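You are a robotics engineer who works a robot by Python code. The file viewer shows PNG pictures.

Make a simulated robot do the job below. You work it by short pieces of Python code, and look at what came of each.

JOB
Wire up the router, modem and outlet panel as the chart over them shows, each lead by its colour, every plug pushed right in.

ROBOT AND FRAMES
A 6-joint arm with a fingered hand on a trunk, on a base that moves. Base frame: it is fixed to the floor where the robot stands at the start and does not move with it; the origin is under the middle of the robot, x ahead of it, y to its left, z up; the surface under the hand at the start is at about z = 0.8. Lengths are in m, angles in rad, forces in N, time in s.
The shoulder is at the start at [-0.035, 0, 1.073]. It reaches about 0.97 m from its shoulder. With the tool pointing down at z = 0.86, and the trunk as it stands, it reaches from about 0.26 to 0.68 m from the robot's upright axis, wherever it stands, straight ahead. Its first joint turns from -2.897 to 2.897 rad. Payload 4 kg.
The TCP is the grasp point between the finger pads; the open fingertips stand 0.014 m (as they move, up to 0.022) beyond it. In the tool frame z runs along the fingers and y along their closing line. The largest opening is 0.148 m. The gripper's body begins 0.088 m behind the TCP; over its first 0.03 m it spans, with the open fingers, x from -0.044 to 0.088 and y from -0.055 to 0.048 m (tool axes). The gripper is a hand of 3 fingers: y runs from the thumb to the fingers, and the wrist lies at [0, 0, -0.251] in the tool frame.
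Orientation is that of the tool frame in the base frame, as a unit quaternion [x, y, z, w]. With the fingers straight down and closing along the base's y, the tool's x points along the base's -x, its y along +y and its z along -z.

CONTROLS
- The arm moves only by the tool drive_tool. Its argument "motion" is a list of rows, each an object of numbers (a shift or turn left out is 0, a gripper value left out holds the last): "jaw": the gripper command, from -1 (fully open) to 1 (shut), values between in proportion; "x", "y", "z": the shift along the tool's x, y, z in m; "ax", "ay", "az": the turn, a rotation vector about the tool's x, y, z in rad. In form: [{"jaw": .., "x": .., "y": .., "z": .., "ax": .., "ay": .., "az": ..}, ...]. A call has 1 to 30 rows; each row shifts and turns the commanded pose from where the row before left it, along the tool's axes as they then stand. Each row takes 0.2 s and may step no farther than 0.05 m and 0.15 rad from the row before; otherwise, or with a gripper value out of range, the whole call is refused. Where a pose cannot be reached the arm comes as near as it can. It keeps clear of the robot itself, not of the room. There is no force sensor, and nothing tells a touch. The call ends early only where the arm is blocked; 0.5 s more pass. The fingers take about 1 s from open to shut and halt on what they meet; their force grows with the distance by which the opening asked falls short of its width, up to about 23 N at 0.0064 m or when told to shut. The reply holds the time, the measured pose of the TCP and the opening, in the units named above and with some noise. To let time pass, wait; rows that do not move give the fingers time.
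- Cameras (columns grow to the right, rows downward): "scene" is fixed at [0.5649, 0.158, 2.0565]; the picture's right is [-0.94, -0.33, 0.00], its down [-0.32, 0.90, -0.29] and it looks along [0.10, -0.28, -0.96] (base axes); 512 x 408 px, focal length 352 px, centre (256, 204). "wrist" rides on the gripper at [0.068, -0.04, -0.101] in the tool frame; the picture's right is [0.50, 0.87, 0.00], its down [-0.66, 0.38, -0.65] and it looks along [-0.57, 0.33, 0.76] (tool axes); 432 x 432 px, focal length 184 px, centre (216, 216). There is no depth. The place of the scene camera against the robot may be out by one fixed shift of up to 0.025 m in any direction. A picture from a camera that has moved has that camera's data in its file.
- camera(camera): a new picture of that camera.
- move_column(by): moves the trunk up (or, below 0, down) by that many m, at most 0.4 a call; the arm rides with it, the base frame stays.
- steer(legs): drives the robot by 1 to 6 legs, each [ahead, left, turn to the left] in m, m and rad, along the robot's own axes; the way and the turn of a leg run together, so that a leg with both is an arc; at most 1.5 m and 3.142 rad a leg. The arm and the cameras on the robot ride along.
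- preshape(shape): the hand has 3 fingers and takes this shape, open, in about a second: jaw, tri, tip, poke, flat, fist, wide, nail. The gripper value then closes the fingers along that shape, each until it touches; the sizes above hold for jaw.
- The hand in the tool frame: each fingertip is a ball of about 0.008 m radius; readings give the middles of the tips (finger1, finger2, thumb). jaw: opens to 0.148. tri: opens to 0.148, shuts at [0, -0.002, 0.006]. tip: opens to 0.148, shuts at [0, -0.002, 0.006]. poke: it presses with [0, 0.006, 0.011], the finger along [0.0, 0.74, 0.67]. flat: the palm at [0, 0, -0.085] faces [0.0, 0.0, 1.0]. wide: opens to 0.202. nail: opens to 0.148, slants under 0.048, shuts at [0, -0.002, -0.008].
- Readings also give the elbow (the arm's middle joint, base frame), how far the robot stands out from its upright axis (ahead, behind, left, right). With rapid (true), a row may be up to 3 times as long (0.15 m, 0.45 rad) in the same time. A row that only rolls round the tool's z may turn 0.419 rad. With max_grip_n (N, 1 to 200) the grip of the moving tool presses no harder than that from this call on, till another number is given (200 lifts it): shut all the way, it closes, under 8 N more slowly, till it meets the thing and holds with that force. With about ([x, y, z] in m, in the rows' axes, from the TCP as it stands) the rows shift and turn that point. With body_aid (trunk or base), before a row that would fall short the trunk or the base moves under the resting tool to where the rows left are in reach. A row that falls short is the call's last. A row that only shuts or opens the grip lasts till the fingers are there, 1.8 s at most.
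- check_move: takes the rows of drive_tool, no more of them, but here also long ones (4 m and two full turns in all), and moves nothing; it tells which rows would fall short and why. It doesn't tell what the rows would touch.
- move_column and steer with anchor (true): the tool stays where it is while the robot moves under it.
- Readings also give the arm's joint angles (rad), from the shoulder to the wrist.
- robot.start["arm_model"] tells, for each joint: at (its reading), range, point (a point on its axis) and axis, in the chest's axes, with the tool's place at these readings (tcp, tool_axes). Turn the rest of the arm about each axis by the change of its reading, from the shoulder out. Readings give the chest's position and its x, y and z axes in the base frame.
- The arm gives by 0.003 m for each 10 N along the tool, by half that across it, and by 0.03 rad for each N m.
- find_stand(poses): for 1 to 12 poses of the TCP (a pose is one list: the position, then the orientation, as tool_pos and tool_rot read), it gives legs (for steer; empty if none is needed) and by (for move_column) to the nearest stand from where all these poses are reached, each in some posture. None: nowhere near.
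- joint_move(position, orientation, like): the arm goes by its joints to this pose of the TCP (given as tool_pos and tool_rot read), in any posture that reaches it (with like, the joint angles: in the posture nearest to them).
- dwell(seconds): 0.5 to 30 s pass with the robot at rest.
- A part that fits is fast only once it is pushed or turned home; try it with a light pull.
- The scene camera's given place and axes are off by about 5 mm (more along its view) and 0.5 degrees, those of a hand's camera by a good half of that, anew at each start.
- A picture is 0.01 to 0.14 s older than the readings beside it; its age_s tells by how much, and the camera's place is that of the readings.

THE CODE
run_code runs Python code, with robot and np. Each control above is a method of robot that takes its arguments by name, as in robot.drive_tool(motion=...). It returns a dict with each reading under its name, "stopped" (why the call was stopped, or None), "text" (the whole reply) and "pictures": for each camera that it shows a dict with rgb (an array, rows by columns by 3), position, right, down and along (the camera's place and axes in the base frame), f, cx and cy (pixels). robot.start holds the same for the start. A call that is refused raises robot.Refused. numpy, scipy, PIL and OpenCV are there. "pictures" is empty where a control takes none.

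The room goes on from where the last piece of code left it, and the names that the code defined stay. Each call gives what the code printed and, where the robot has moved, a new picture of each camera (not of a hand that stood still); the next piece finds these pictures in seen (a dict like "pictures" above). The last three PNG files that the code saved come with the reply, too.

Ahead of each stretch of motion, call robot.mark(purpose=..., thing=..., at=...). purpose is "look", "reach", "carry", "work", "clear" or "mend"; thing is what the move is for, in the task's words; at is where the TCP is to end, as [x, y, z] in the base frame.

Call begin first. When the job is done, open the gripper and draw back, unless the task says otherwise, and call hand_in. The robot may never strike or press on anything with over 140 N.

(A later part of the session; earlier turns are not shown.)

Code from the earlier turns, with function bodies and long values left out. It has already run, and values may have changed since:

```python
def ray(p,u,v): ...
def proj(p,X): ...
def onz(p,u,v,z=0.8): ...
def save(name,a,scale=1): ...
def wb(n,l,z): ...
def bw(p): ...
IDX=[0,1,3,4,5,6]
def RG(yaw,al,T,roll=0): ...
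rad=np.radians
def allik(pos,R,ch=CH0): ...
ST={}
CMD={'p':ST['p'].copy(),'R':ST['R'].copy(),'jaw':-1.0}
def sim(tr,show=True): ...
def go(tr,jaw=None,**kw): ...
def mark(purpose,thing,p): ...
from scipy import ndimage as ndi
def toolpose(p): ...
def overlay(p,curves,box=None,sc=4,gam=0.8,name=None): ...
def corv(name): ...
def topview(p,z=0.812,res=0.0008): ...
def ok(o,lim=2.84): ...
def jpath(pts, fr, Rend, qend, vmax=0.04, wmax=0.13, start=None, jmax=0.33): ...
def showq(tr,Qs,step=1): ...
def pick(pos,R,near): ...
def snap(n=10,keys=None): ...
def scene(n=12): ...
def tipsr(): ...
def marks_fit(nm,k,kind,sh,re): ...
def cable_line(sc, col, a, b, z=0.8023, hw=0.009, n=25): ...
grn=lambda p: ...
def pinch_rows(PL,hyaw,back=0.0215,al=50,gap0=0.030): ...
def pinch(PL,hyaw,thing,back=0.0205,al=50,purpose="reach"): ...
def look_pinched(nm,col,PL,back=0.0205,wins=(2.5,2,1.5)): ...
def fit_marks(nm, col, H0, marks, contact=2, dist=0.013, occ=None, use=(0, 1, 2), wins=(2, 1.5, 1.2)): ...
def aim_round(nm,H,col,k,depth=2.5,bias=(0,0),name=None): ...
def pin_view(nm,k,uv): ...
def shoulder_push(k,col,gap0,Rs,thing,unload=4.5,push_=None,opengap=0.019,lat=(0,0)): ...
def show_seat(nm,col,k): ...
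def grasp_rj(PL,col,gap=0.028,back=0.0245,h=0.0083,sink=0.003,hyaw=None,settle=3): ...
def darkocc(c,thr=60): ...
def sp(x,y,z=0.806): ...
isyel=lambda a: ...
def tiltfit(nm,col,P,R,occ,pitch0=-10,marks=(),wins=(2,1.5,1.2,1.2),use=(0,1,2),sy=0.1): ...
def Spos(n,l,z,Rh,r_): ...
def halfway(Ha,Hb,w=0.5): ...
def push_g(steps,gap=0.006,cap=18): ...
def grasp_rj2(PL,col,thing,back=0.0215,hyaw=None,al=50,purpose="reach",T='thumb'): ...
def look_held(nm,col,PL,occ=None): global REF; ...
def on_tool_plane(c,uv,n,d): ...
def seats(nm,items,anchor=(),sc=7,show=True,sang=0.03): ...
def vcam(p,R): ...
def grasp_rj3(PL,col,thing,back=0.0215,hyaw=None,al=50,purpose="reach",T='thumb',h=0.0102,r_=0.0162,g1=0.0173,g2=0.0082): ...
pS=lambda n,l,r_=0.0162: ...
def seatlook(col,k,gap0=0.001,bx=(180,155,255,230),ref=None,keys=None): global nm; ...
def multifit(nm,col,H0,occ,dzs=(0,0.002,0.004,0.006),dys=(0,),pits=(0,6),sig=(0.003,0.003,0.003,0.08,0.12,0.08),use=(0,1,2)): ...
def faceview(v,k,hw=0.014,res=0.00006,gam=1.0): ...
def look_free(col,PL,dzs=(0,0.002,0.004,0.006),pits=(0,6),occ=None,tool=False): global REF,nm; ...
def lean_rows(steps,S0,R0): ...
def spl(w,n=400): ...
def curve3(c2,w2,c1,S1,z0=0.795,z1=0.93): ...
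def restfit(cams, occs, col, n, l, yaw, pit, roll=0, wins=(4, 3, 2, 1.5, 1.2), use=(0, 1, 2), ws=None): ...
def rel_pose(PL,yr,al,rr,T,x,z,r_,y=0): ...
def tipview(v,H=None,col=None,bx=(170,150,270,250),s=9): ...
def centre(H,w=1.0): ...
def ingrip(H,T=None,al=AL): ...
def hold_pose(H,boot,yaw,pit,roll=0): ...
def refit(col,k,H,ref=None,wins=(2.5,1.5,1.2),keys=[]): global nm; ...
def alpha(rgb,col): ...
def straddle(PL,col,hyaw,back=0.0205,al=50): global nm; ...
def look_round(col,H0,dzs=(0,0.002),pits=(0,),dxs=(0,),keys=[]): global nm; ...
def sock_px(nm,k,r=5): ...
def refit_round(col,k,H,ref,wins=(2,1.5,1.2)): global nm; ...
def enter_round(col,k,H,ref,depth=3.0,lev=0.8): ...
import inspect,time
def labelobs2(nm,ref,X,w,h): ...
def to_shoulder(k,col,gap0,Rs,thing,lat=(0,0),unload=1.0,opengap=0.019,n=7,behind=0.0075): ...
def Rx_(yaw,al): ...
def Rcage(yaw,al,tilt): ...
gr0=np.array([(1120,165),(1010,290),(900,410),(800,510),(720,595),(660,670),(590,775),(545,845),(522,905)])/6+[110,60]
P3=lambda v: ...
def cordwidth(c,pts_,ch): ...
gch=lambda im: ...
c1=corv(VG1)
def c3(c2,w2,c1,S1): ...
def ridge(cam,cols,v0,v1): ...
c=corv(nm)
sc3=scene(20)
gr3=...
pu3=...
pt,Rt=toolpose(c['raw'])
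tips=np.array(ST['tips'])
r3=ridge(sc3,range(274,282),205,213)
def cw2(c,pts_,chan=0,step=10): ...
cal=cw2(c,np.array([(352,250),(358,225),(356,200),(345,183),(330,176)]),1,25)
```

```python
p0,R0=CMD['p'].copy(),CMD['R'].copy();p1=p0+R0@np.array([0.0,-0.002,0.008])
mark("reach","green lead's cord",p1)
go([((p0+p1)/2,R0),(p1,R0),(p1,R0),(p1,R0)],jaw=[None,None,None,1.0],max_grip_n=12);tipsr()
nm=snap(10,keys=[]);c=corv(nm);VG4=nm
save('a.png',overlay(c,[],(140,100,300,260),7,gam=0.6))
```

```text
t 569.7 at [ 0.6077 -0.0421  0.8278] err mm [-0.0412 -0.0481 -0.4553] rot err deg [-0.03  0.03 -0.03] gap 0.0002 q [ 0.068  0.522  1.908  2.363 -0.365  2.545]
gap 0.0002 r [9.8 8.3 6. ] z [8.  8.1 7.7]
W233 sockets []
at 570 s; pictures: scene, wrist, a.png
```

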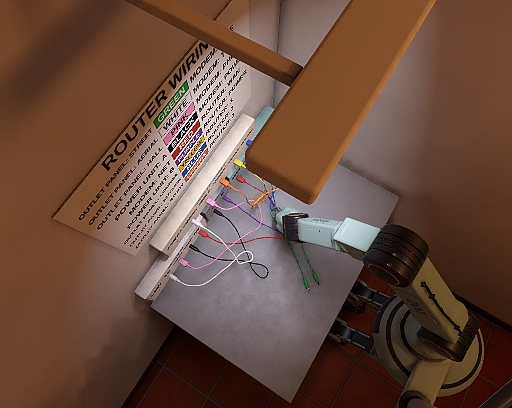

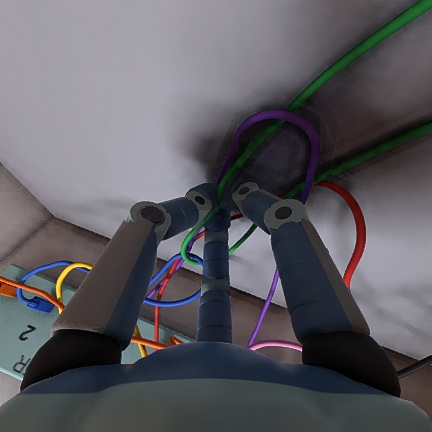

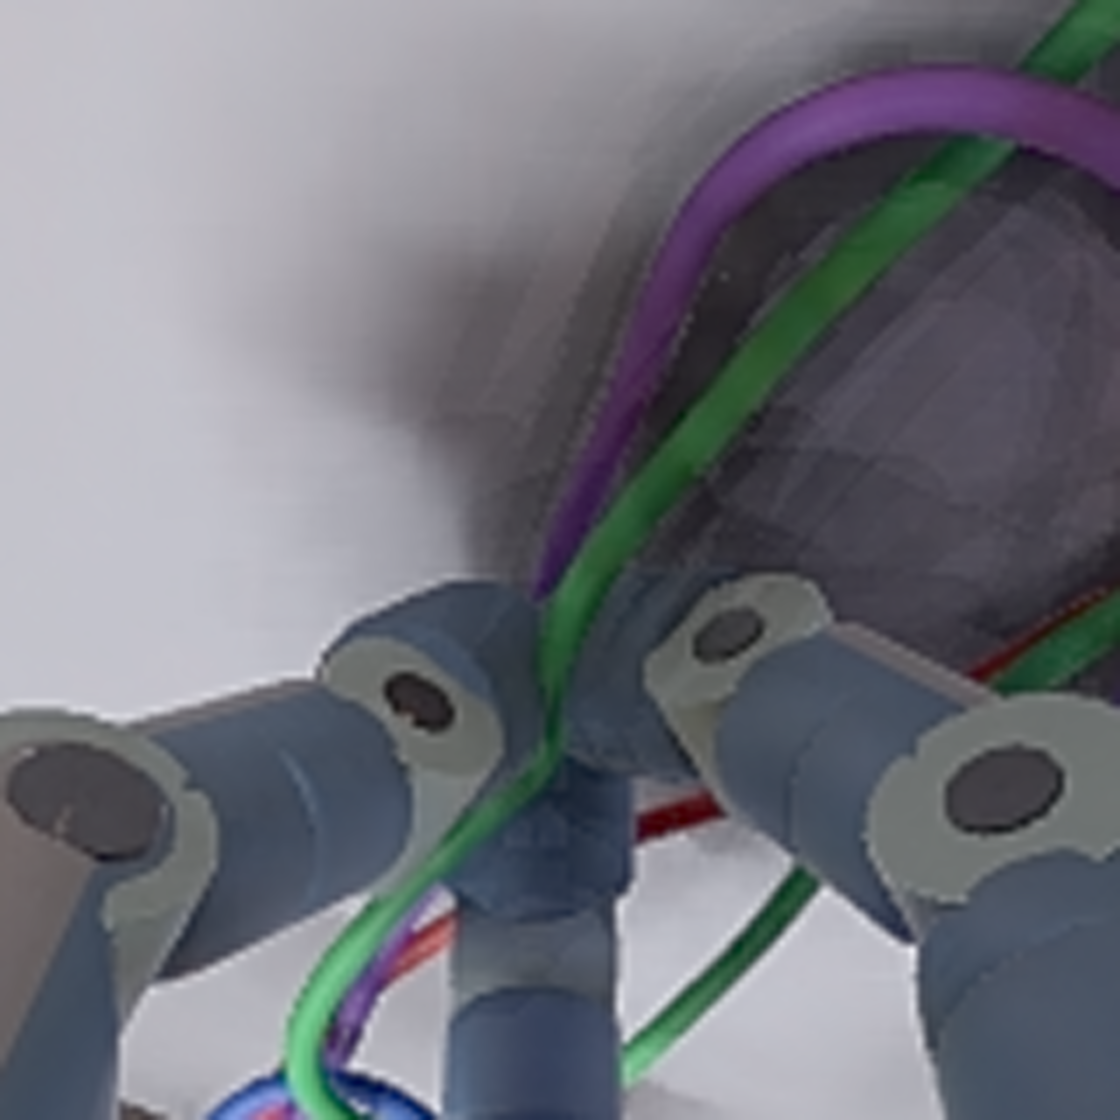

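```python
ptop=wb(0.52,0.07,1.235);Rtop=RG(rad(2),rad(68),'thumb')
print([q[IDX].round(2) for q in allik(ptop,Rtop,ST['ch'])])
qe=pick(ptop,Rtop,np.r_[0,0,0,0,2.0,0.4,1.0])
LIFT,Qs=jpath([wb(0.603,-0.04,0.88),wb(0.595,-0.03,0.98),wb(0.58,-0.01,1.09),ptop],[0.03,0.28,0.58,1.0],Rtop,qe,vmax=0.018,wmax=0.10)
showq(LIFT,Qs);o=sim(LIFT,False);print(ok(o),o[-1].round(2))
```

```text
[array([-0.  , -0.58,  2.39, -0.77, -0.04, -2.38]), array([-0.  , -0.58,  2.39,  2.37,  0.04,  0.76])]
[ 0.07  0.5   1.92  2.36 -0.36  2.54] [ 0.607 -0.042  0.838] wrist [0.54 0.03 1.07] z [ 0.26 -0.28 -0.93]
[ 0.07  0.45  1.95  2.36 -0.36  2.53] [ 0.605 -0.041  0.855] wrist [0.54 0.03 1.09] z [ 0.28 -0.28 -0.92]
[ 0.07  0.41  1.97  2.36 -0.35  2.5 ] [ 0.604 -0.04   0.872] wrist [0.53 0.03 1.1 ] z [ 0.3  -0.28 -0.91]
[ 0.07  0.36  2.    2.36 -0.34  2.47] [ 0.602 -0.039  0.89 ] wrist [0.52 0.03 1.12] z [ 0.33 -0.27 -0.9 ]
[ 0.08  0.32  2.02  2.36 -0.33  2.41] [ 0.601 -0.038  0.907] wrist [0.51 0.03 1.13] z [ 0.36 -0.27 -0.9 ]
[ 0.08  0.27  2.05  2.36 -0.32  2.34] [ 0.6   -0.036  0.924] wrist [0.5  0.03 1.15] z [ 0.39 -0.26 -0.88]
[ 0.08  0.22  2.07  2.36 -0.3   2.25] [ 0.598 -0.035  0.941] wrist [0.49 0.03 1.16] z [ 0.42 -0.25 -0.87]
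[ 0.09  0.18  2.09  2.36 -0.27  2.15] [ 0.597 -0.033  0.959] wrist [0.48 0.03 1.17] z [ 0.46 -0.24 -0.86]
[ 0.09  0.13  2.11  2.36 -0.25  2.07] [ 0.595 -0.031  0.976] wrist [0.47 0.03 1.19] z [ 0.49 -0.23 -0.84]
[ 0.09  0.09  2.14  2.36 -0.24  1.98] [ 0.594 -0.028  0.993] wrist [0.46 0.03 1.2 ] z [ 0.52 -0.22 -0.82]
[ 0.09  0.04  2.15  2.36 -0.22  1.9 ] [ 0.592 -0.026  1.01 ] wrist [0.45 0.03 1.21] z [ 0.56 -0.22 -0.8 ]
[ 0.1  -0.    2.17  2.36 -0.2   1.82] [ 0.59  -0.023  1.027] wrist [0.44 0.03 1.22] z [ 0.59 -0.21 -0.78]
[ 0.1  -0.04  2.19  2.36 -0.18  1.74] [ 0.588 -0.02   1.044] wrist [0.43 0.03 1.23] z [ 0.62 -0.2  -0.76]
[ 0.1  -0.09  2.21  2.37 -0.16  1.66] [ 0.585 -0.017  1.061] wrist [0.42 0.03 1.24] z [ 0.65 -0.19 -0.73]
[ 0.1  -0.13  2.22  2.37 -0.14  1.57] [ 0.582 -0.013  1.078] wrist [0.41 0.03 1.26] z [ 0.68 -0.18 -0.71]
[ 0.1  -0.17  2.24  2.37 -0.13  1.49] [ 0.579 -0.009  1.094] wrist [0.4  0.03 1.26] z [ 0.71 -0.17 -0.68]
[ 0.09 -0.21  2.25  2.37 -0.11  1.41] [ 0.575 -0.004  1.11 ] wrist [0.39 0.03 1.27] z [ 0.74 -0.15 -0.65]
[ 0.09 -0.26  2.27  2.37 -0.09  1.33] [0.571 0.002 1.126] wrist [0.38 0.04 1.28] z [ 0.77 -0.14 -0.62]
[ 0.08 -0.3   2.29  2.37 -0.07  1.25] [0.566 0.009 1.141] wrist [0.37 0.04 1.29] z [ 0.8  -0.12 -0.59]
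[ 0.08 -0.34  2.3   2.37 -0.06  1.18] [0.56  0.016 1.156] wrist [0.35 0.04 1.3 ] z [ 0.82 -0.11 -0.56]
[ 0.07 -0.38  2.32  2.37 -0.04  1.1 ] [0.555 0.024 1.17 ] wrist [0.34 0.05 1.3 ] z [ 0.84 -0.09 -0.53]
[ 0.06 -0.42  2.33  2.37 -0.02  1.03] [0.548 0.032 1.184] wrist [0.33 0.05 1.31] z [ 0.86 -0.07 -0.5 ]
[ 0.04 -0.46  2.35  2.37 -0.01  0.96] [0.542 0.041 1.197] wrist [0.32 0.05 1.32] z [ 0.88 -0.04 -0.47]
[ 0.03 -0.5   2.36  2.37  0.01  0.89] [0.535 0.05  1.21 ] wrist [0.31 0.06 1.32] z [ 0.9  -0.02 -0.44]
[ 0.01 -0.54  2.37  2.37  0.02  0.83] [0.527 0.06  1.223] wrist [0.3  0.06 1.32] z [ 0.91  0.01 -0.41]
[ 0.   -0.56  2.38  2.37  0.03  0.78] [0.522 0.067 1.231] wrist [0.29 0.06 1.33] z [ 0.92  0.02 -0.38]
[-0.   -0.58  2.39  2.37  0.04  0.76] [0.52  0.07  1.235] wrist [0.29 0.06 1.33] z [ 0.93  0.03 -0.37]
True [-0.   -0.58  2.39  2.37  0.04  0.76  0.    0.52  0.07  1.24  0.29  0.06  1.33]
at 570 s; pictures: none, as the robot has not moved
```

```python
mark("carry","green lead, out of the other leads",ptop)
go(LIFT[:9]);tipsr()
nm=snap(6,keys=[]);c=corv(nm)
save('a.png',overlay(c,[],(60,0,432,340),3,gam=0.7))
sc=scene(6);save('b.png',overlay(sc,[],(220,150,340,310),7))
```

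```text
t 572.4 at [ 0.5948 -0.0297  0.9744] err mm [-0.5949  0.9026 -1.2667] rot err deg [ 0.31 -0.22 -0.06] gap 0.0002 q [ 0.086  0.131  2.117  2.358 -0.251  2.077]
gap 0.0002 r [8.  6.2 3.5] z [6.7 7.5 6.4]
W234 sockets []
at 574 s; pictures: scene, wrist, a.png, b.png
```

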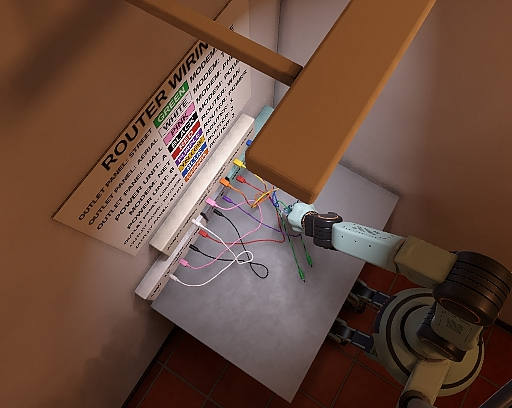

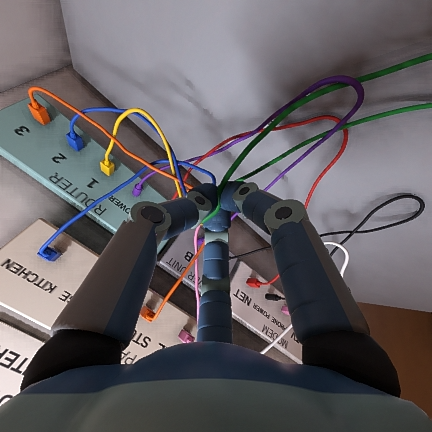

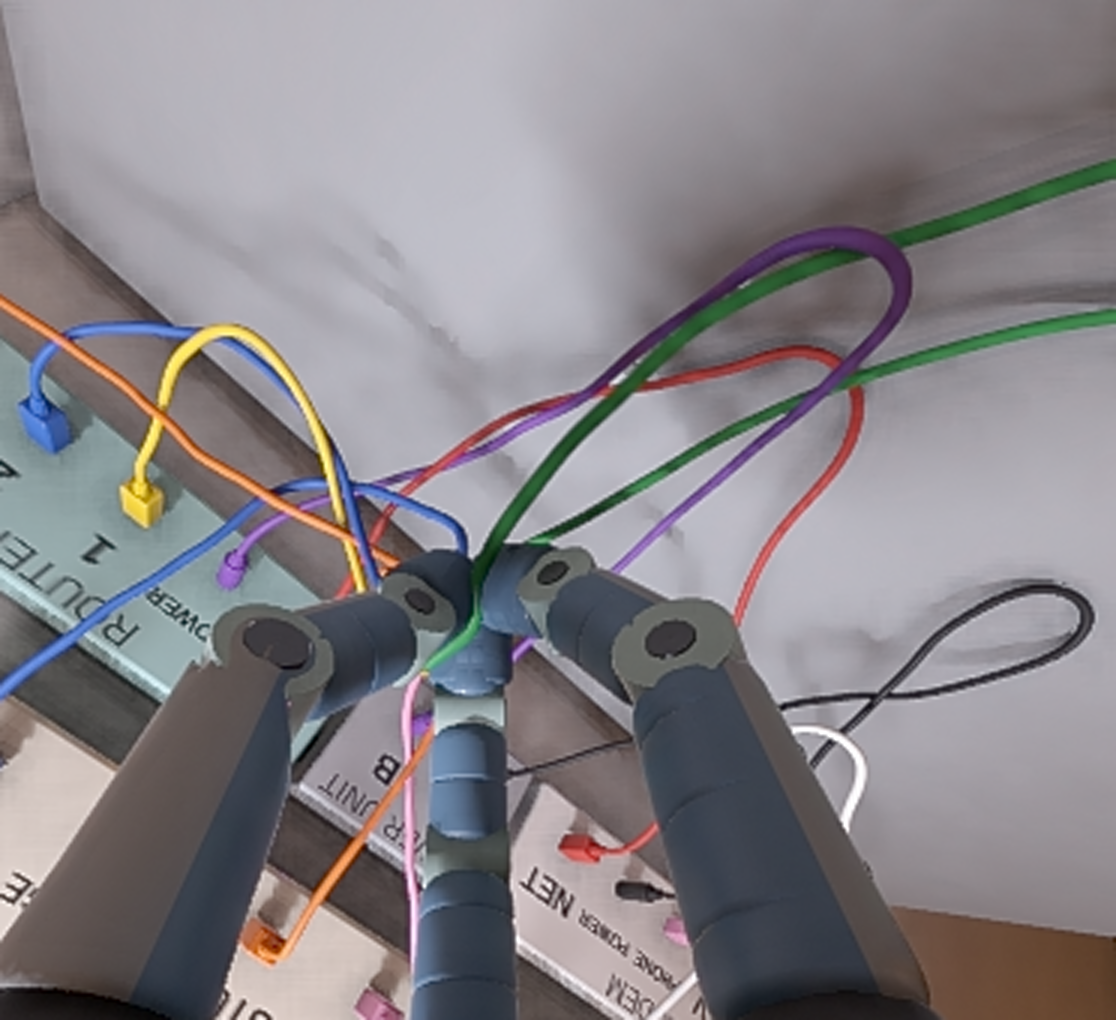

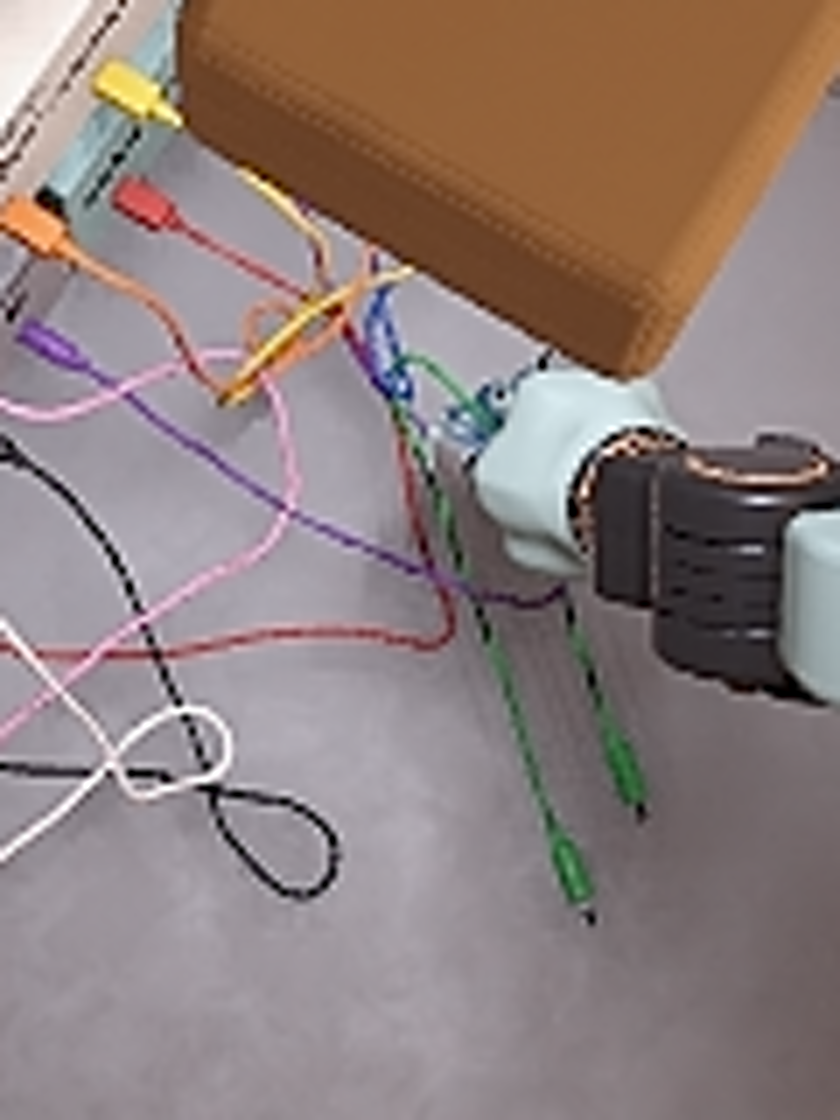

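```python
go(LIFT[9:19]);tipsr()
nm=snap(6,keys=[]);c=corv(nm)
save('a.png',overlay(c,[],(100,0,432,300),4,gam=0.7))
sc=scene(6);save('b.png',overlay(sc,[],(220,150,340,310),7))
```

```text
t 576.4 at [0.5656 0.0079 1.1418] err mm [-0.2483 -0.9721  0.7634] rot err deg [ 0.21 -0.37 -0.03] gap 0.0002 q [ 0.084 -0.3    2.286  2.361 -0.066  1.262]
gap 0.0002 r [7.8 6.2 3. ] z [5.9 7.5 6. ]
W235 sockets []
at 578 s; pictures: scene, wrist, a.png, b.png
```

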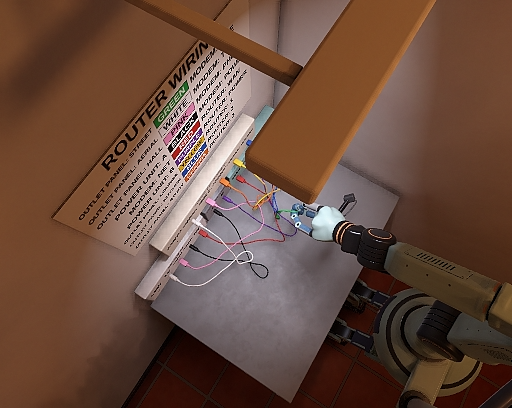

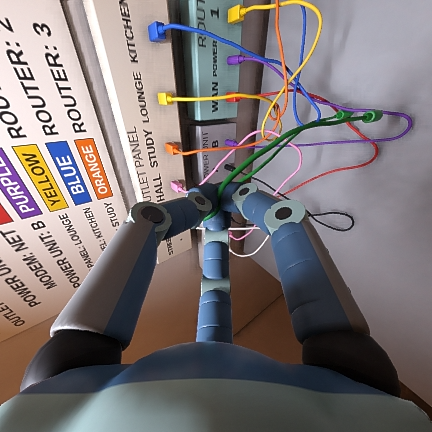

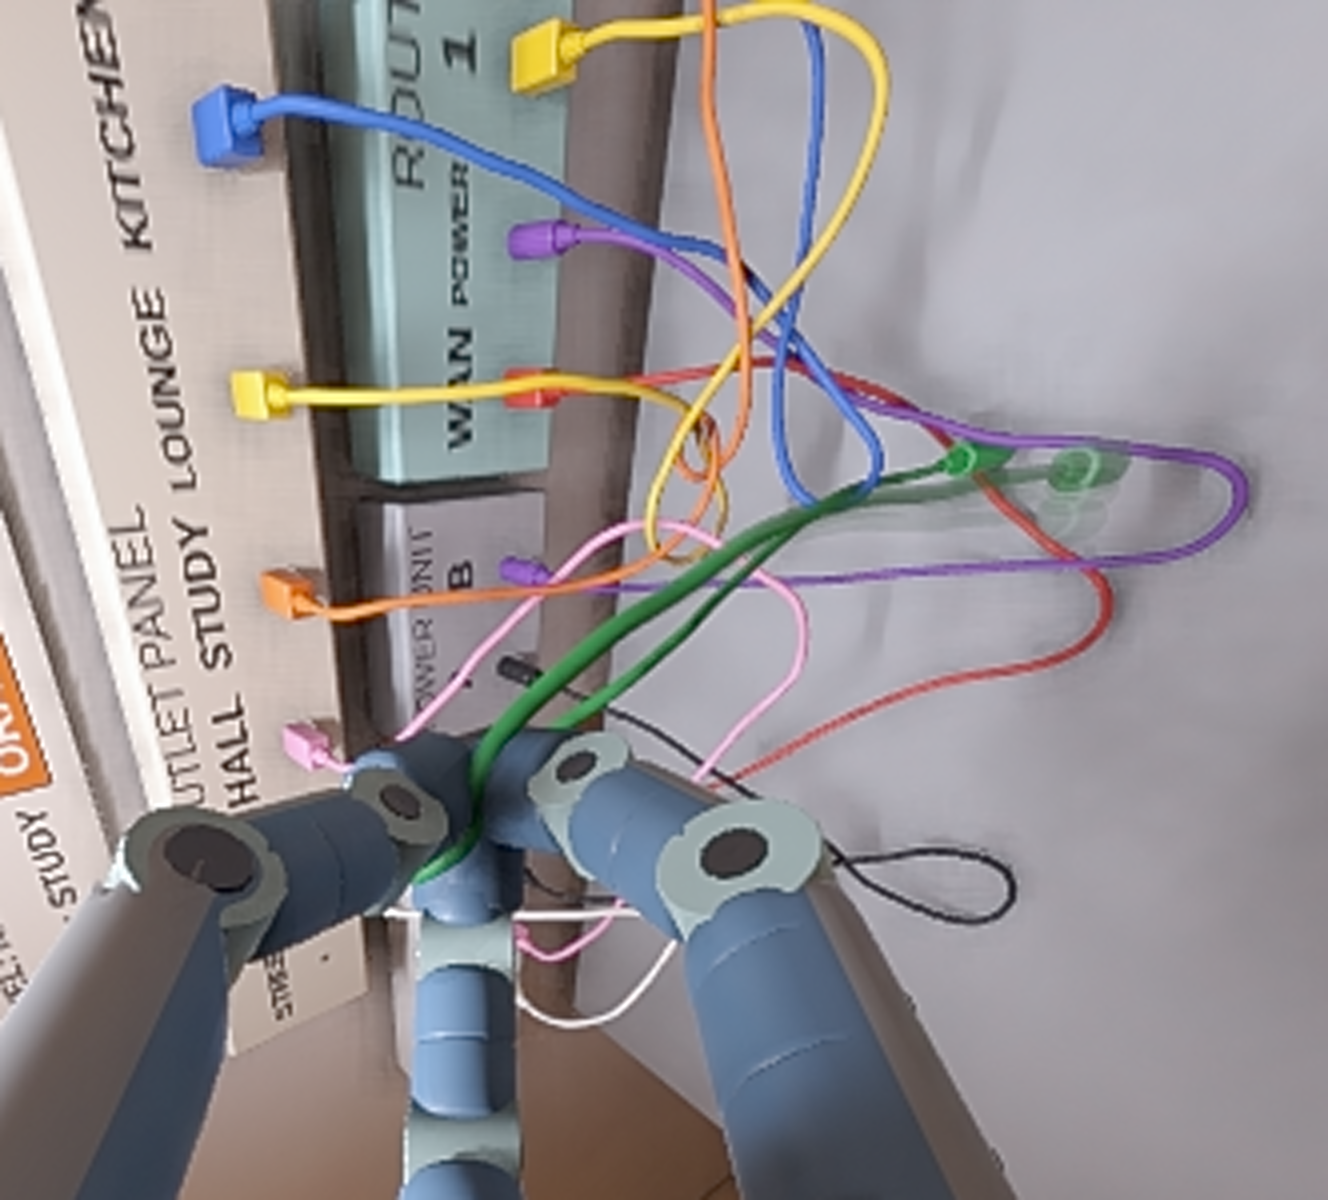

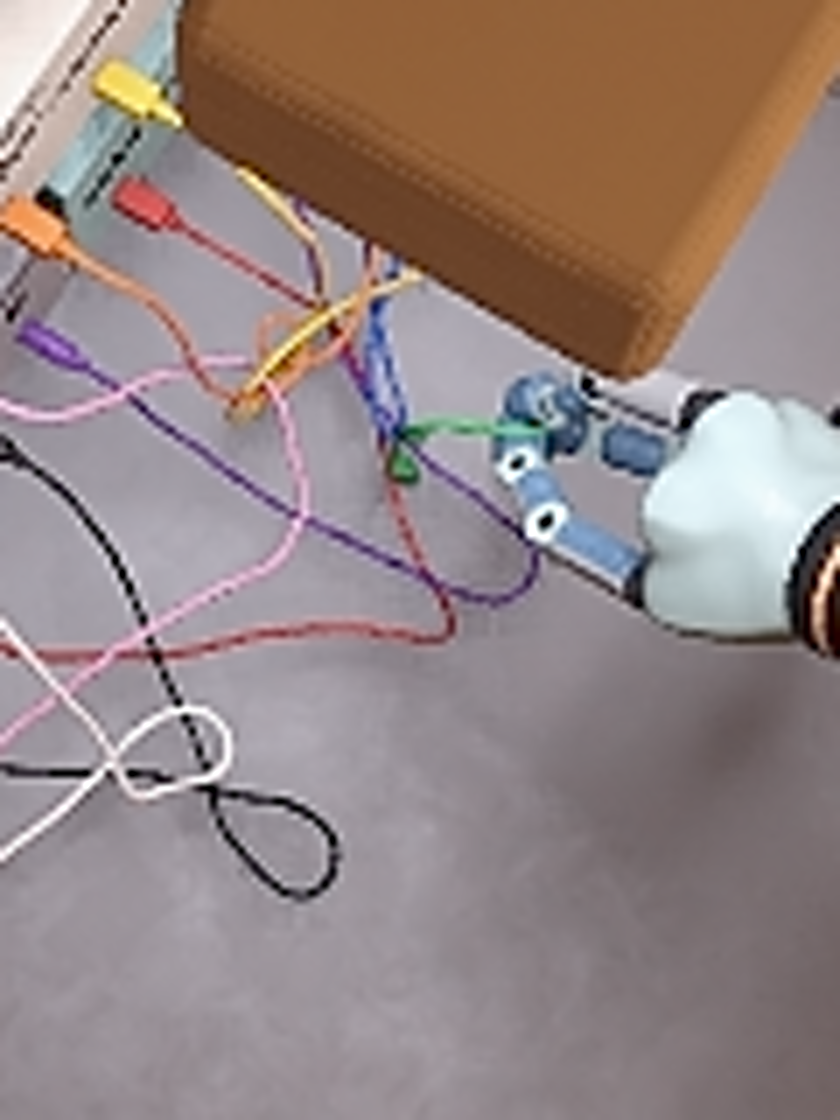

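```python
go(LIFT[19:]);tipsr()
nm=snap(3,keys=[]);c=corv(nm)
save('a.png',overlay(c,[],(160,0,432,260),5,gam=0.7))
sc=scene(3);save('b.png',overlay(sc,[],(220,150,340,310),7))
```

```text
t 580.3 at [0.5183 0.0686 1.2356] err mm [-1.7422 -1.3667  0.6   ] rot err deg [ 0.15 -0.15  0.41] gap 0.0002 q [-0.003 -0.579  2.388  2.222  0.042  0.906]
gap 0.0002 r [7.8 6.2 1.8] z [5.9 7.5 6.2]
W236 sockets []
at 584 s; pictures: scene, wrist, a.png, b.png
```

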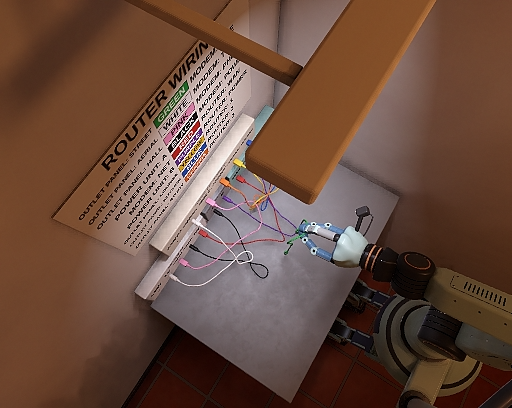

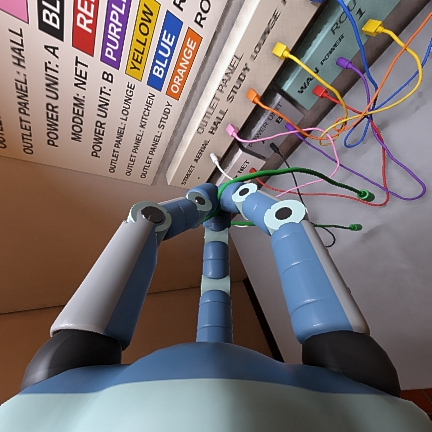

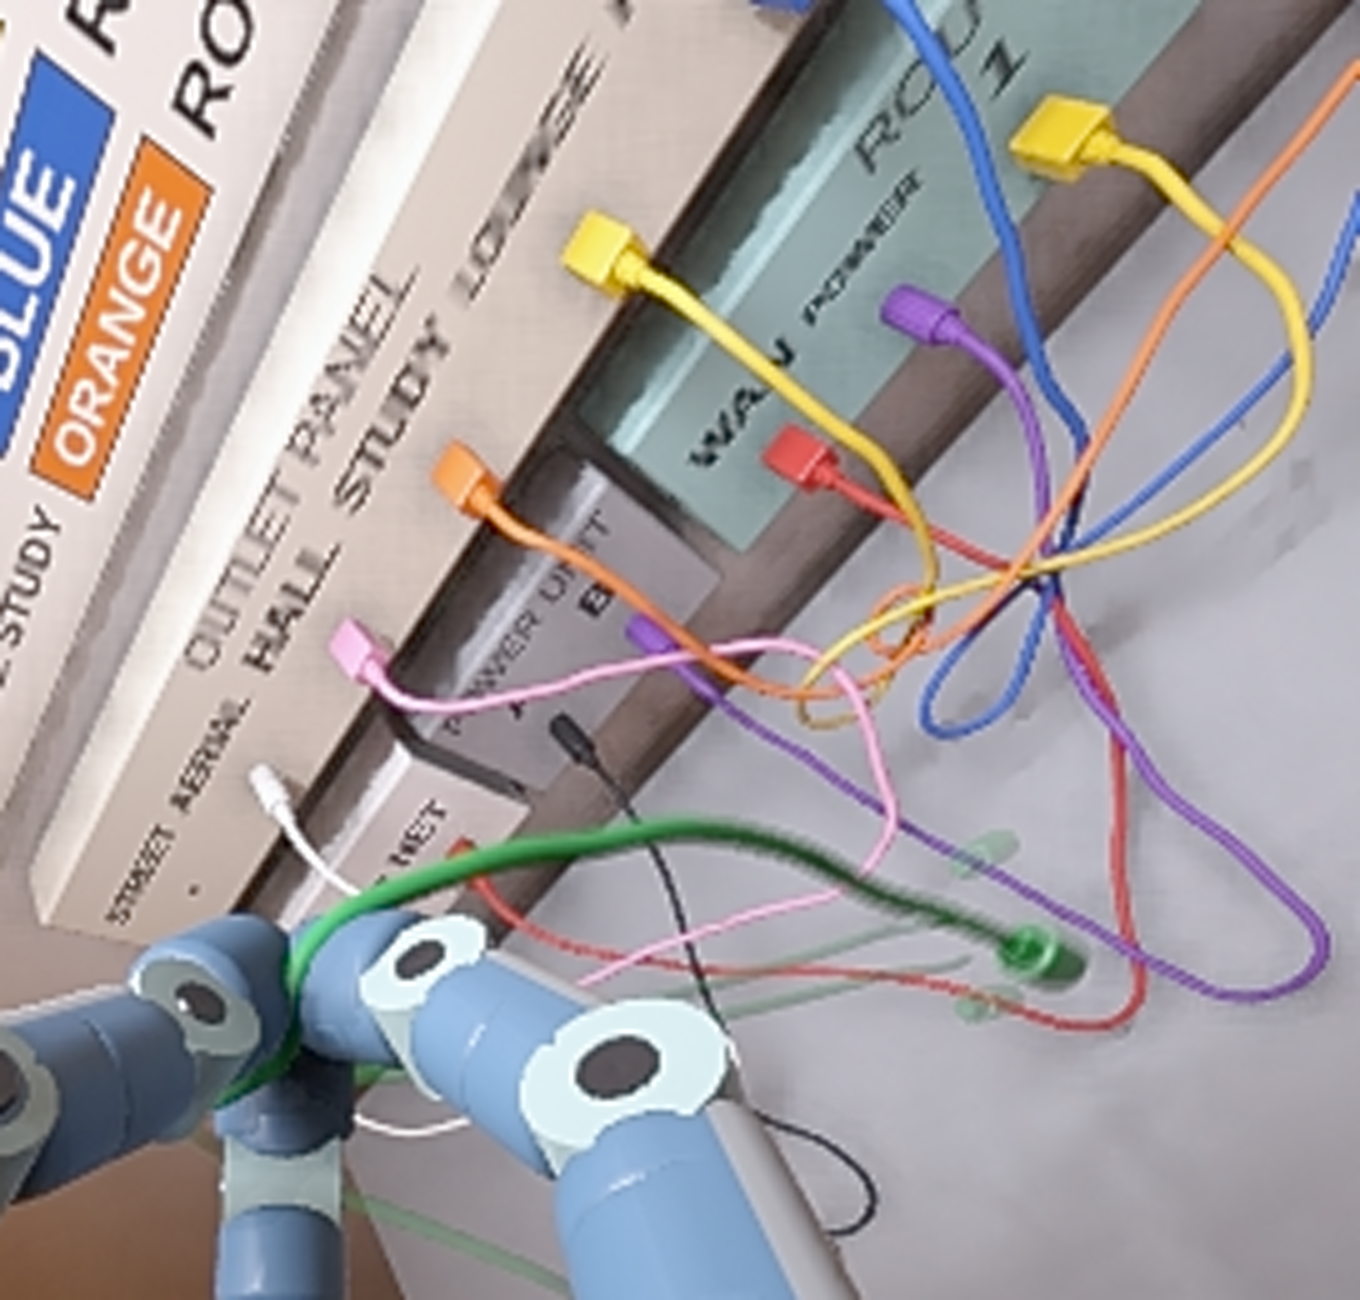

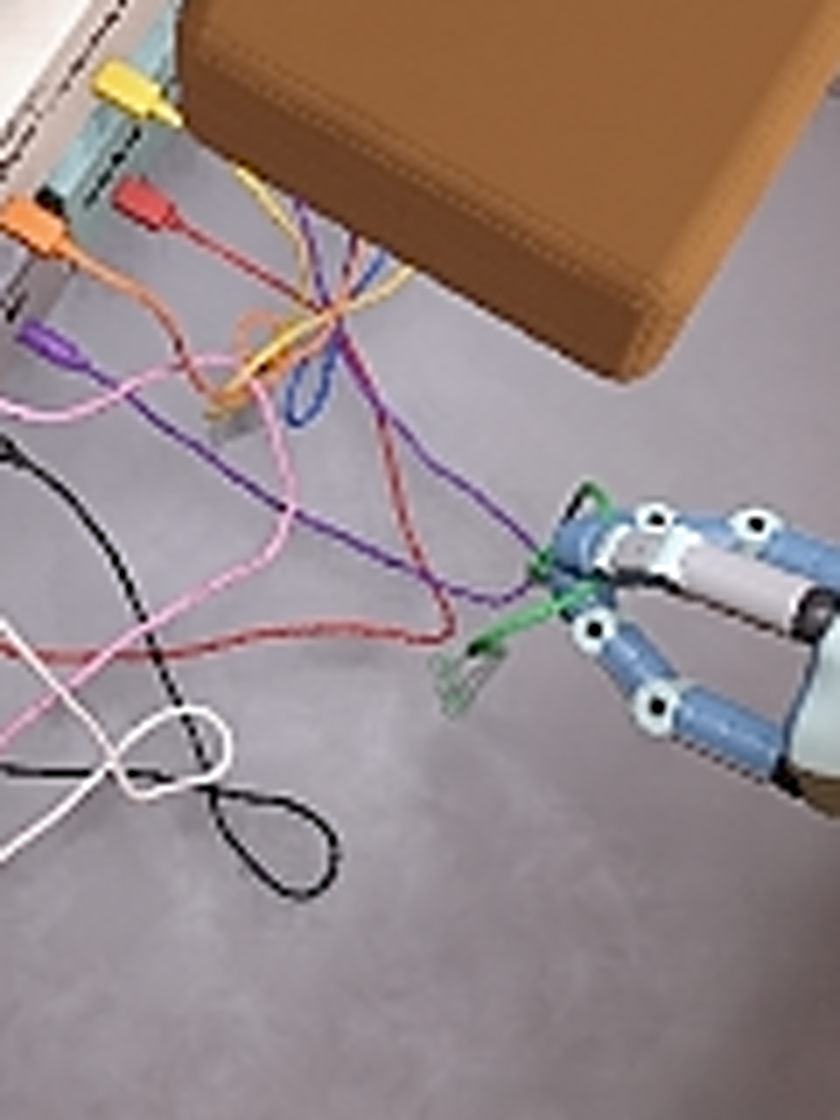

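```python
pA=wb(0.635,0.335,1.205);RA=RG(rad(8),rad(60),'thumb')
print([q[IDX].round(2) for q in allik(pA,RA,ST['ch'])])
qA=pick(pA,RA,np.r_[0,0,0,0,1.5,-0.4,1.8])
T1,Qs=jpath([wb(0.545,0.2,1.235),wb(0.60,0.305,1.22),pA],[0.45,0.85,1.0],RA,qA,vmax=0.02,wmax=0.10)
showq(T1,Qs);o=sim(T1,False);print(ok(o),o[-1].round(2))
pB=wb(0.335,0.335,0.835);RB=RG(rad(8),rad(12),'thumb');print([q[IDX].round(2) for q in allik(pB,RB,ST['ch'])])
qB=pick(pB,RB,np.r_[0,0,0,0,2.2,-0.5,1.4])
T2,Qs2=jpath([wb(0.615,0.335,1.155),wb(0.53,0.335,1.055),wb(0.42,0.335,0.93),pB],[0.1,0.35,0.7,1.0],RB,qB,vmax=0.022,wmax=0.10,start=(pA,RA,Qs[-1]))
showq(T2,Qs2,2)
```

```text
[array([-0.68,  0.02,  1.83, -1.35,  0.53, -1.64]), array([-0.68,  0.02,  1.83,  1.79, -0.53,  1.5 ])]
[-0.04 -0.57  2.38  2.34  0.02  0.79] [0.521 0.081 1.235] wrist [0.29 0.07 1.33] z [ 0.92  0.05 -0.38]
[-0.1  -0.56  2.36  2.31 -0.02  0.84] [0.522 0.1   1.235] wrist [0.29 0.08 1.34] z [ 0.91  0.08 -0.4 ]
[-0.16 -0.54  2.34  2.27 -0.06  0.89] [0.525 0.119 1.235] wrist [0.3  0.09 1.34] z [ 0.9   0.11 -0.41]
[-0.22 -0.52  2.31  2.23 -0.09  0.94] [0.529 0.138 1.235] wrist [0.3  0.1  1.34] z [ 0.89  0.14 -0.43]
[-0.28 -0.49  2.28  2.19 -0.13  0.98] [0.533 0.157 1.235] wrist [0.31 0.12 1.35] z [ 0.88  0.16 -0.44]
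[-0.33 -0.46  2.25  2.16 -0.17  1.03] [0.538 0.176 1.235] wrist [0.32 0.13 1.35] z [ 0.87  0.18 -0.46]
[-0.39 -0.43  2.22  2.12 -0.21  1.08] [0.543 0.195 1.235] wrist [0.33 0.15 1.35] z [ 0.86  0.19 -0.47]
[-0.44 -0.39  2.18  2.08 -0.24  1.13] [0.549 0.213 1.235] wrist [0.33 0.16 1.35] z [ 0.86  0.2  -0.48]
[-0.48 -0.35  2.15  2.04 -0.28  1.18] [0.557 0.231 1.233] wrist [0.34 0.18 1.36] z [ 0.85  0.21 -0.49]
[-0.53 -0.3   2.11  2.01 -0.32  1.23] [0.564 0.249 1.231] wrist [0.35 0.2  1.36] z [ 0.84  0.21 -0.49]
[-0.56 -0.26  2.07  1.97 -0.35  1.27] [0.573 0.266 1.229] wrist [0.36 0.21 1.35] z [ 0.84  0.2  -0.5 ]
[-0.6  -0.21  2.02  1.93 -0.39  1.32] [0.583 0.282 1.226] wrist [0.37 0.23 1.35] z [ 0.84  0.2  -0.51]
[-0.63 -0.15  1.98  1.9  -0.42  1.37] [0.594 0.298 1.222] wrist [0.38 0.25 1.35] z [ 0.84  0.18 -0.51]
[-0.65 -0.09  1.93  1.86 -0.46  1.42] [0.607 0.312 1.218] wrist [0.39 0.27 1.34] z [ 0.85  0.17 -0.51]
[-0.66 -0.04  1.88  1.83 -0.49  1.46] [0.62  0.324 1.212] wrist [0.41 0.29 1.34] z [ 0.85  0.14 -0.5 ]
[-0.67  0.    1.85  1.8  -0.52  1.49] [0.631 0.332 1.207] wrist [0.42 0.3  1.33] z [ 0.86  0.13 -0.5 ]
[-0.68  0.02  1.83  1.79 -0.53  1.5 ] [0.635 0.335 1.205] wrist [0.42 0.3  1.33] z [ 0.86  0.12 -0.5 ]
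True [-0.68  0.02  1.83  1.79 -0.53  1.5   0.    0.64  0.34  1.2   0.42  0.3   1.33]
[array([-0.9 ,  0.34,  2.37, -1.02,  0.32, -1.42]), array([-0.9 ,  0.34,  2.37,  2.12, -0.32,  1.72])]
[-0.68  0.03  1.85  1.8  -0.52  1.51] [0.631 0.335 1.194] wrist [0.42 0.3  1.32] z [ 0.85  0.12 -0.52]
[-0.68  0.04  1.91  1.83 -0.51  1.52] [0.615 0.335 1.155] wrist [0.41 0.3  1.3 ] z [ 0.81  0.12 -0.58]
[-0.69  0.03  1.98  1.85 -0.49  1.54] [0.591 0.335 1.12 ] wrist [0.4  0.3  1.28] z [ 0.76  0.13 -0.63]
[-0.71  0.02  2.06  1.88 -0.47  1.56] [0.562 0.335 1.089] wrist [0.38 0.3  1.26] z [ 0.72  0.14 -0.69]
[-0.73  0.02  2.13  1.9  -0.46  1.58] [0.532 0.335 1.058] wrist [0.37 0.3  1.24] z [ 0.66  0.14 -0.73]
[-0.75  0.03  2.19  1.93 -0.44  1.6 ] [0.505 0.335 1.026] wrist [0.35 0.3  1.22] z [ 0.61  0.14 -0.78]
[-0.77  0.06  2.24  1.96 -0.42  1.62] [0.476 0.335 0.994] wrist [0.34 0.3  1.2 ] z [ 0.55  0.14 -0.82]
[-0.8   0.09  2.28  1.99 -0.4   1.64] [0.448 0.335 0.962] wrist [0.33 0.3  1.18] z [ 0.48  0.13 -0.87]
[-0.82  0.13  2.32  2.02 -0.38  1.66] [0.42  0.335 0.93 ] wrist [0.32 0.31 1.16] z [ 0.42  0.11 -0.9 ]
[-0.85  0.19  2.34  2.05 -0.36  1.68] [0.392 0.335 0.898] wrist [0.3  0.31 1.13] z [ 0.35  0.09 -0.93]
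[-0.87  0.26  2.36  2.08 -0.34  1.7 ] [0.363 0.335 0.867] wrist [0.29 0.32 1.11] z [ 0.28  0.06 -0.96]
[-0.9   0.32  2.37  2.11 -0.33  1.72] [0.339 0.335 0.84 ] wrist [0.28 0.33 1.08] z [ 0.22  0.03 -0.98]
at 584 s; pictures: none, as the robot has not moved
```

```python
T1,Qs=jpath([wb(0.54,0.2,1.222),wb(0.595,0.305,1.212),pA],[0.42,0.85,1.0],RA,qA,vmax=0.018,wmax=0.10)
o=sim(T1,False);print(ok(o),len(T1),o[:,-1].max())
mark("carry","green lead, to the clear left side of the table",pB)
go(T1);tipsr()
ims=[]
for i in range(4):
    r=robot.camera(camera='wrist');ims.append(overlay(r['pictures']['wrist'],[],(200,100,432,400),2,gam=0.7));time.sleep(0.15)
save('a.png',np.hstack(ims))
```

```text
True 19 1.3470326564860702
t 589.0 at [0.6345 0.3356 1.2049] err mm [-0.5135  0.6198 -0.1   ] rot err deg [ 0.2  -0.1   0.05] gap 0.0002 q [-0.679  0.023  1.831  1.791 -0.525  1.506]
gap 0.0002 r [7.8 6.2 1.8] z [5.9 7.5 6.2]
at 592 s; pictures: scene, wrist, a.png
```

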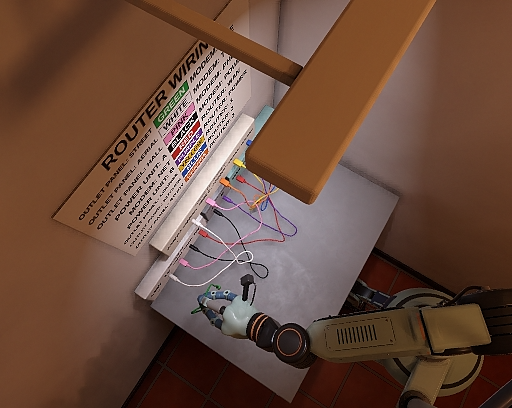

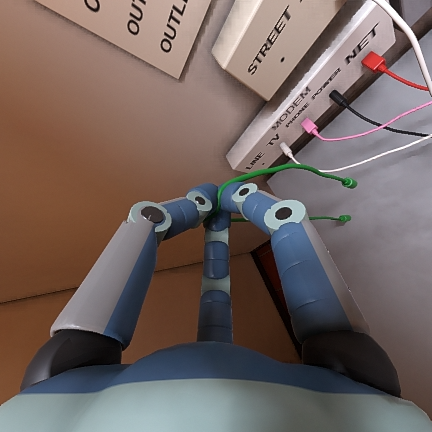

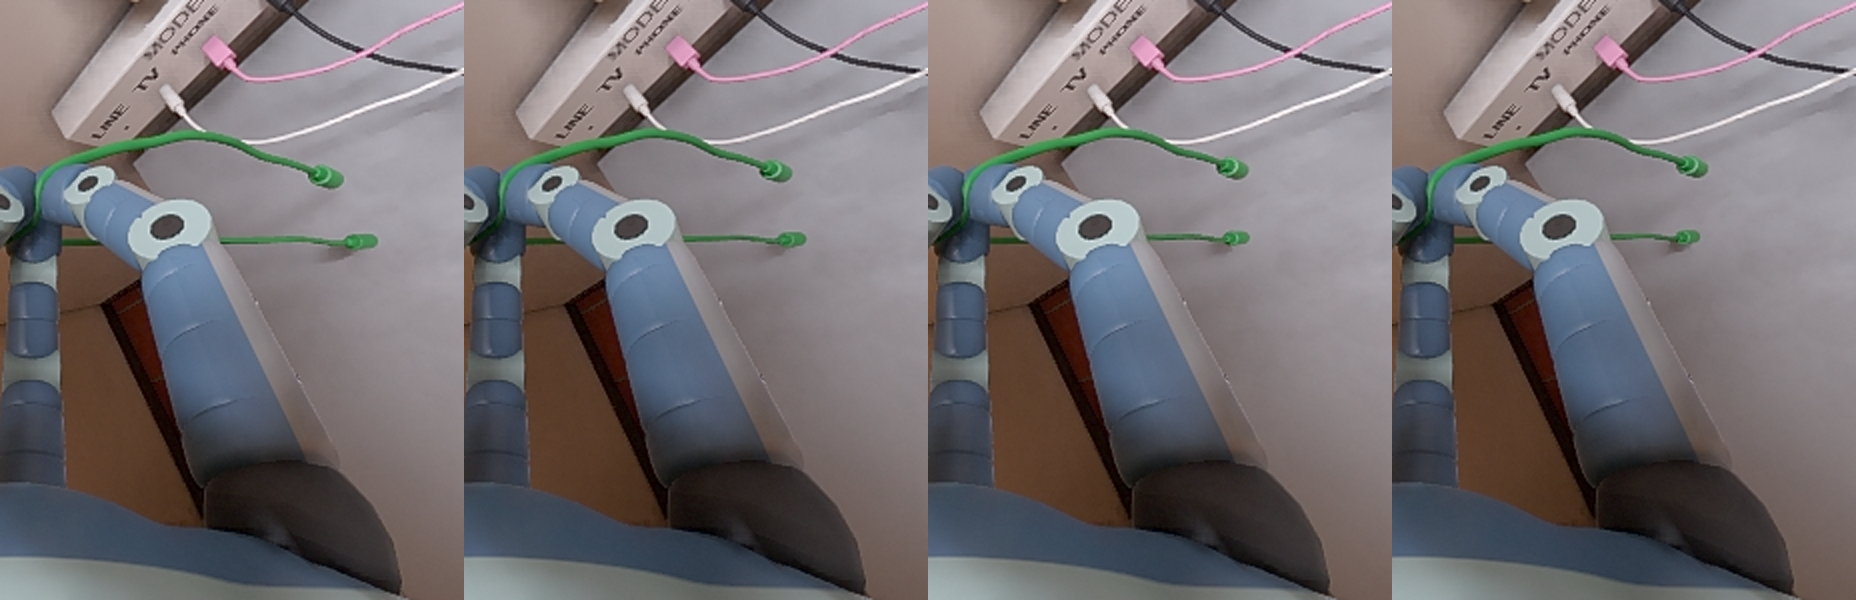

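```python
nm=snap(1,keys=[]);c=corv(nm);sc=scene(1)
for uv in ((362,219),(346,183)):
    print([bw(onz(c,*uv,z)).round(3).tolist() for z in (0.85,0.88,0.92,0.96,1.0)])
save('a.png',overlay(c,[],(280,140,400,260),7,gam=0.7));save('b.png',overlay(sc,[],(170,260,260,340),9))
```

```text
W237 sockets ['STREET']
[[0.615, 0.329, 0.85], [0.613, 0.324, 0.88], [0.609, 0.318, 0.92], [0.606, 0.312, 0.96], [0.602, 0.305, 1.0]]
[[0.689, 0.312, 0.85], [0.682, 0.308, 0.88], [0.671, 0.303, 0.92], [0.661, 0.298, 0.96], [0.651, 0.293, 1.0]]
at 593 s; pictures: a.png, b.png
```

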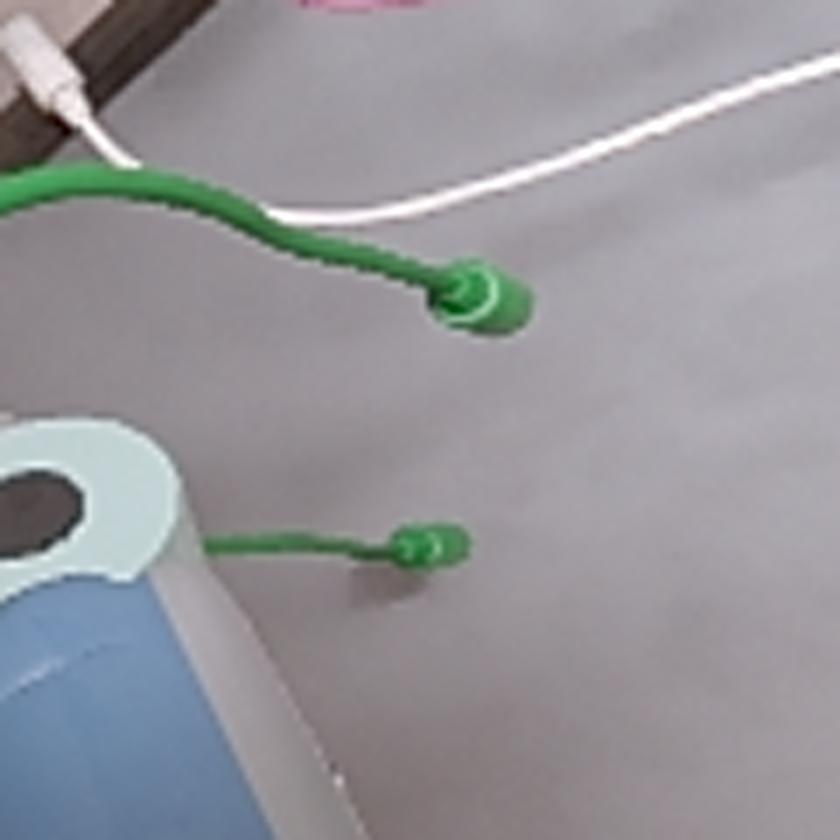

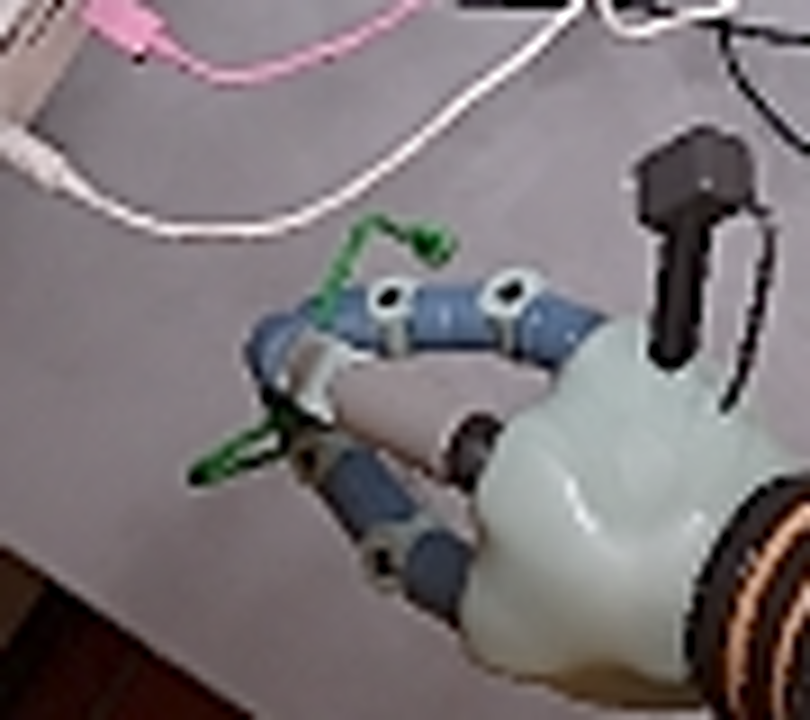

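```python
pB=wb(0.335,0.335,0.837)
T2,Qs2=jpath([wb(0.615,0.335,1.16),wb(0.535,0.335,1.062),wb(0.425,0.335,0.935),pB],[0.1,0.35,0.7,1.0],RB,qB,vmax=0.022,wmax=0.10)
o=sim(T2,False);print(ok(o),len(T2))
go(T2);tipsr()
nm=snap(4,keys=[]);c=corv(nm);sc=scene(4);save('b.png',topview(sc));save('a.png',overlay(c,[],(0,0,432,360),3,gam=0.7))
```

```text
True 24
t 597.7 at [0.3343 0.334  0.8373] err mm [-0.7191 -1.0431  0.3   ] rot err deg [ 0.06 -0.34  0.26] gap 0.0002 q [-0.904  0.33   2.37   2.114 -0.326  1.726]
gap 0.0002 r [7.8 6.4 1.8] z [5.9 6.7 6.2]
W238 sockets []
at 598 s; pictures: scene, wrist, b.png, a.png
```

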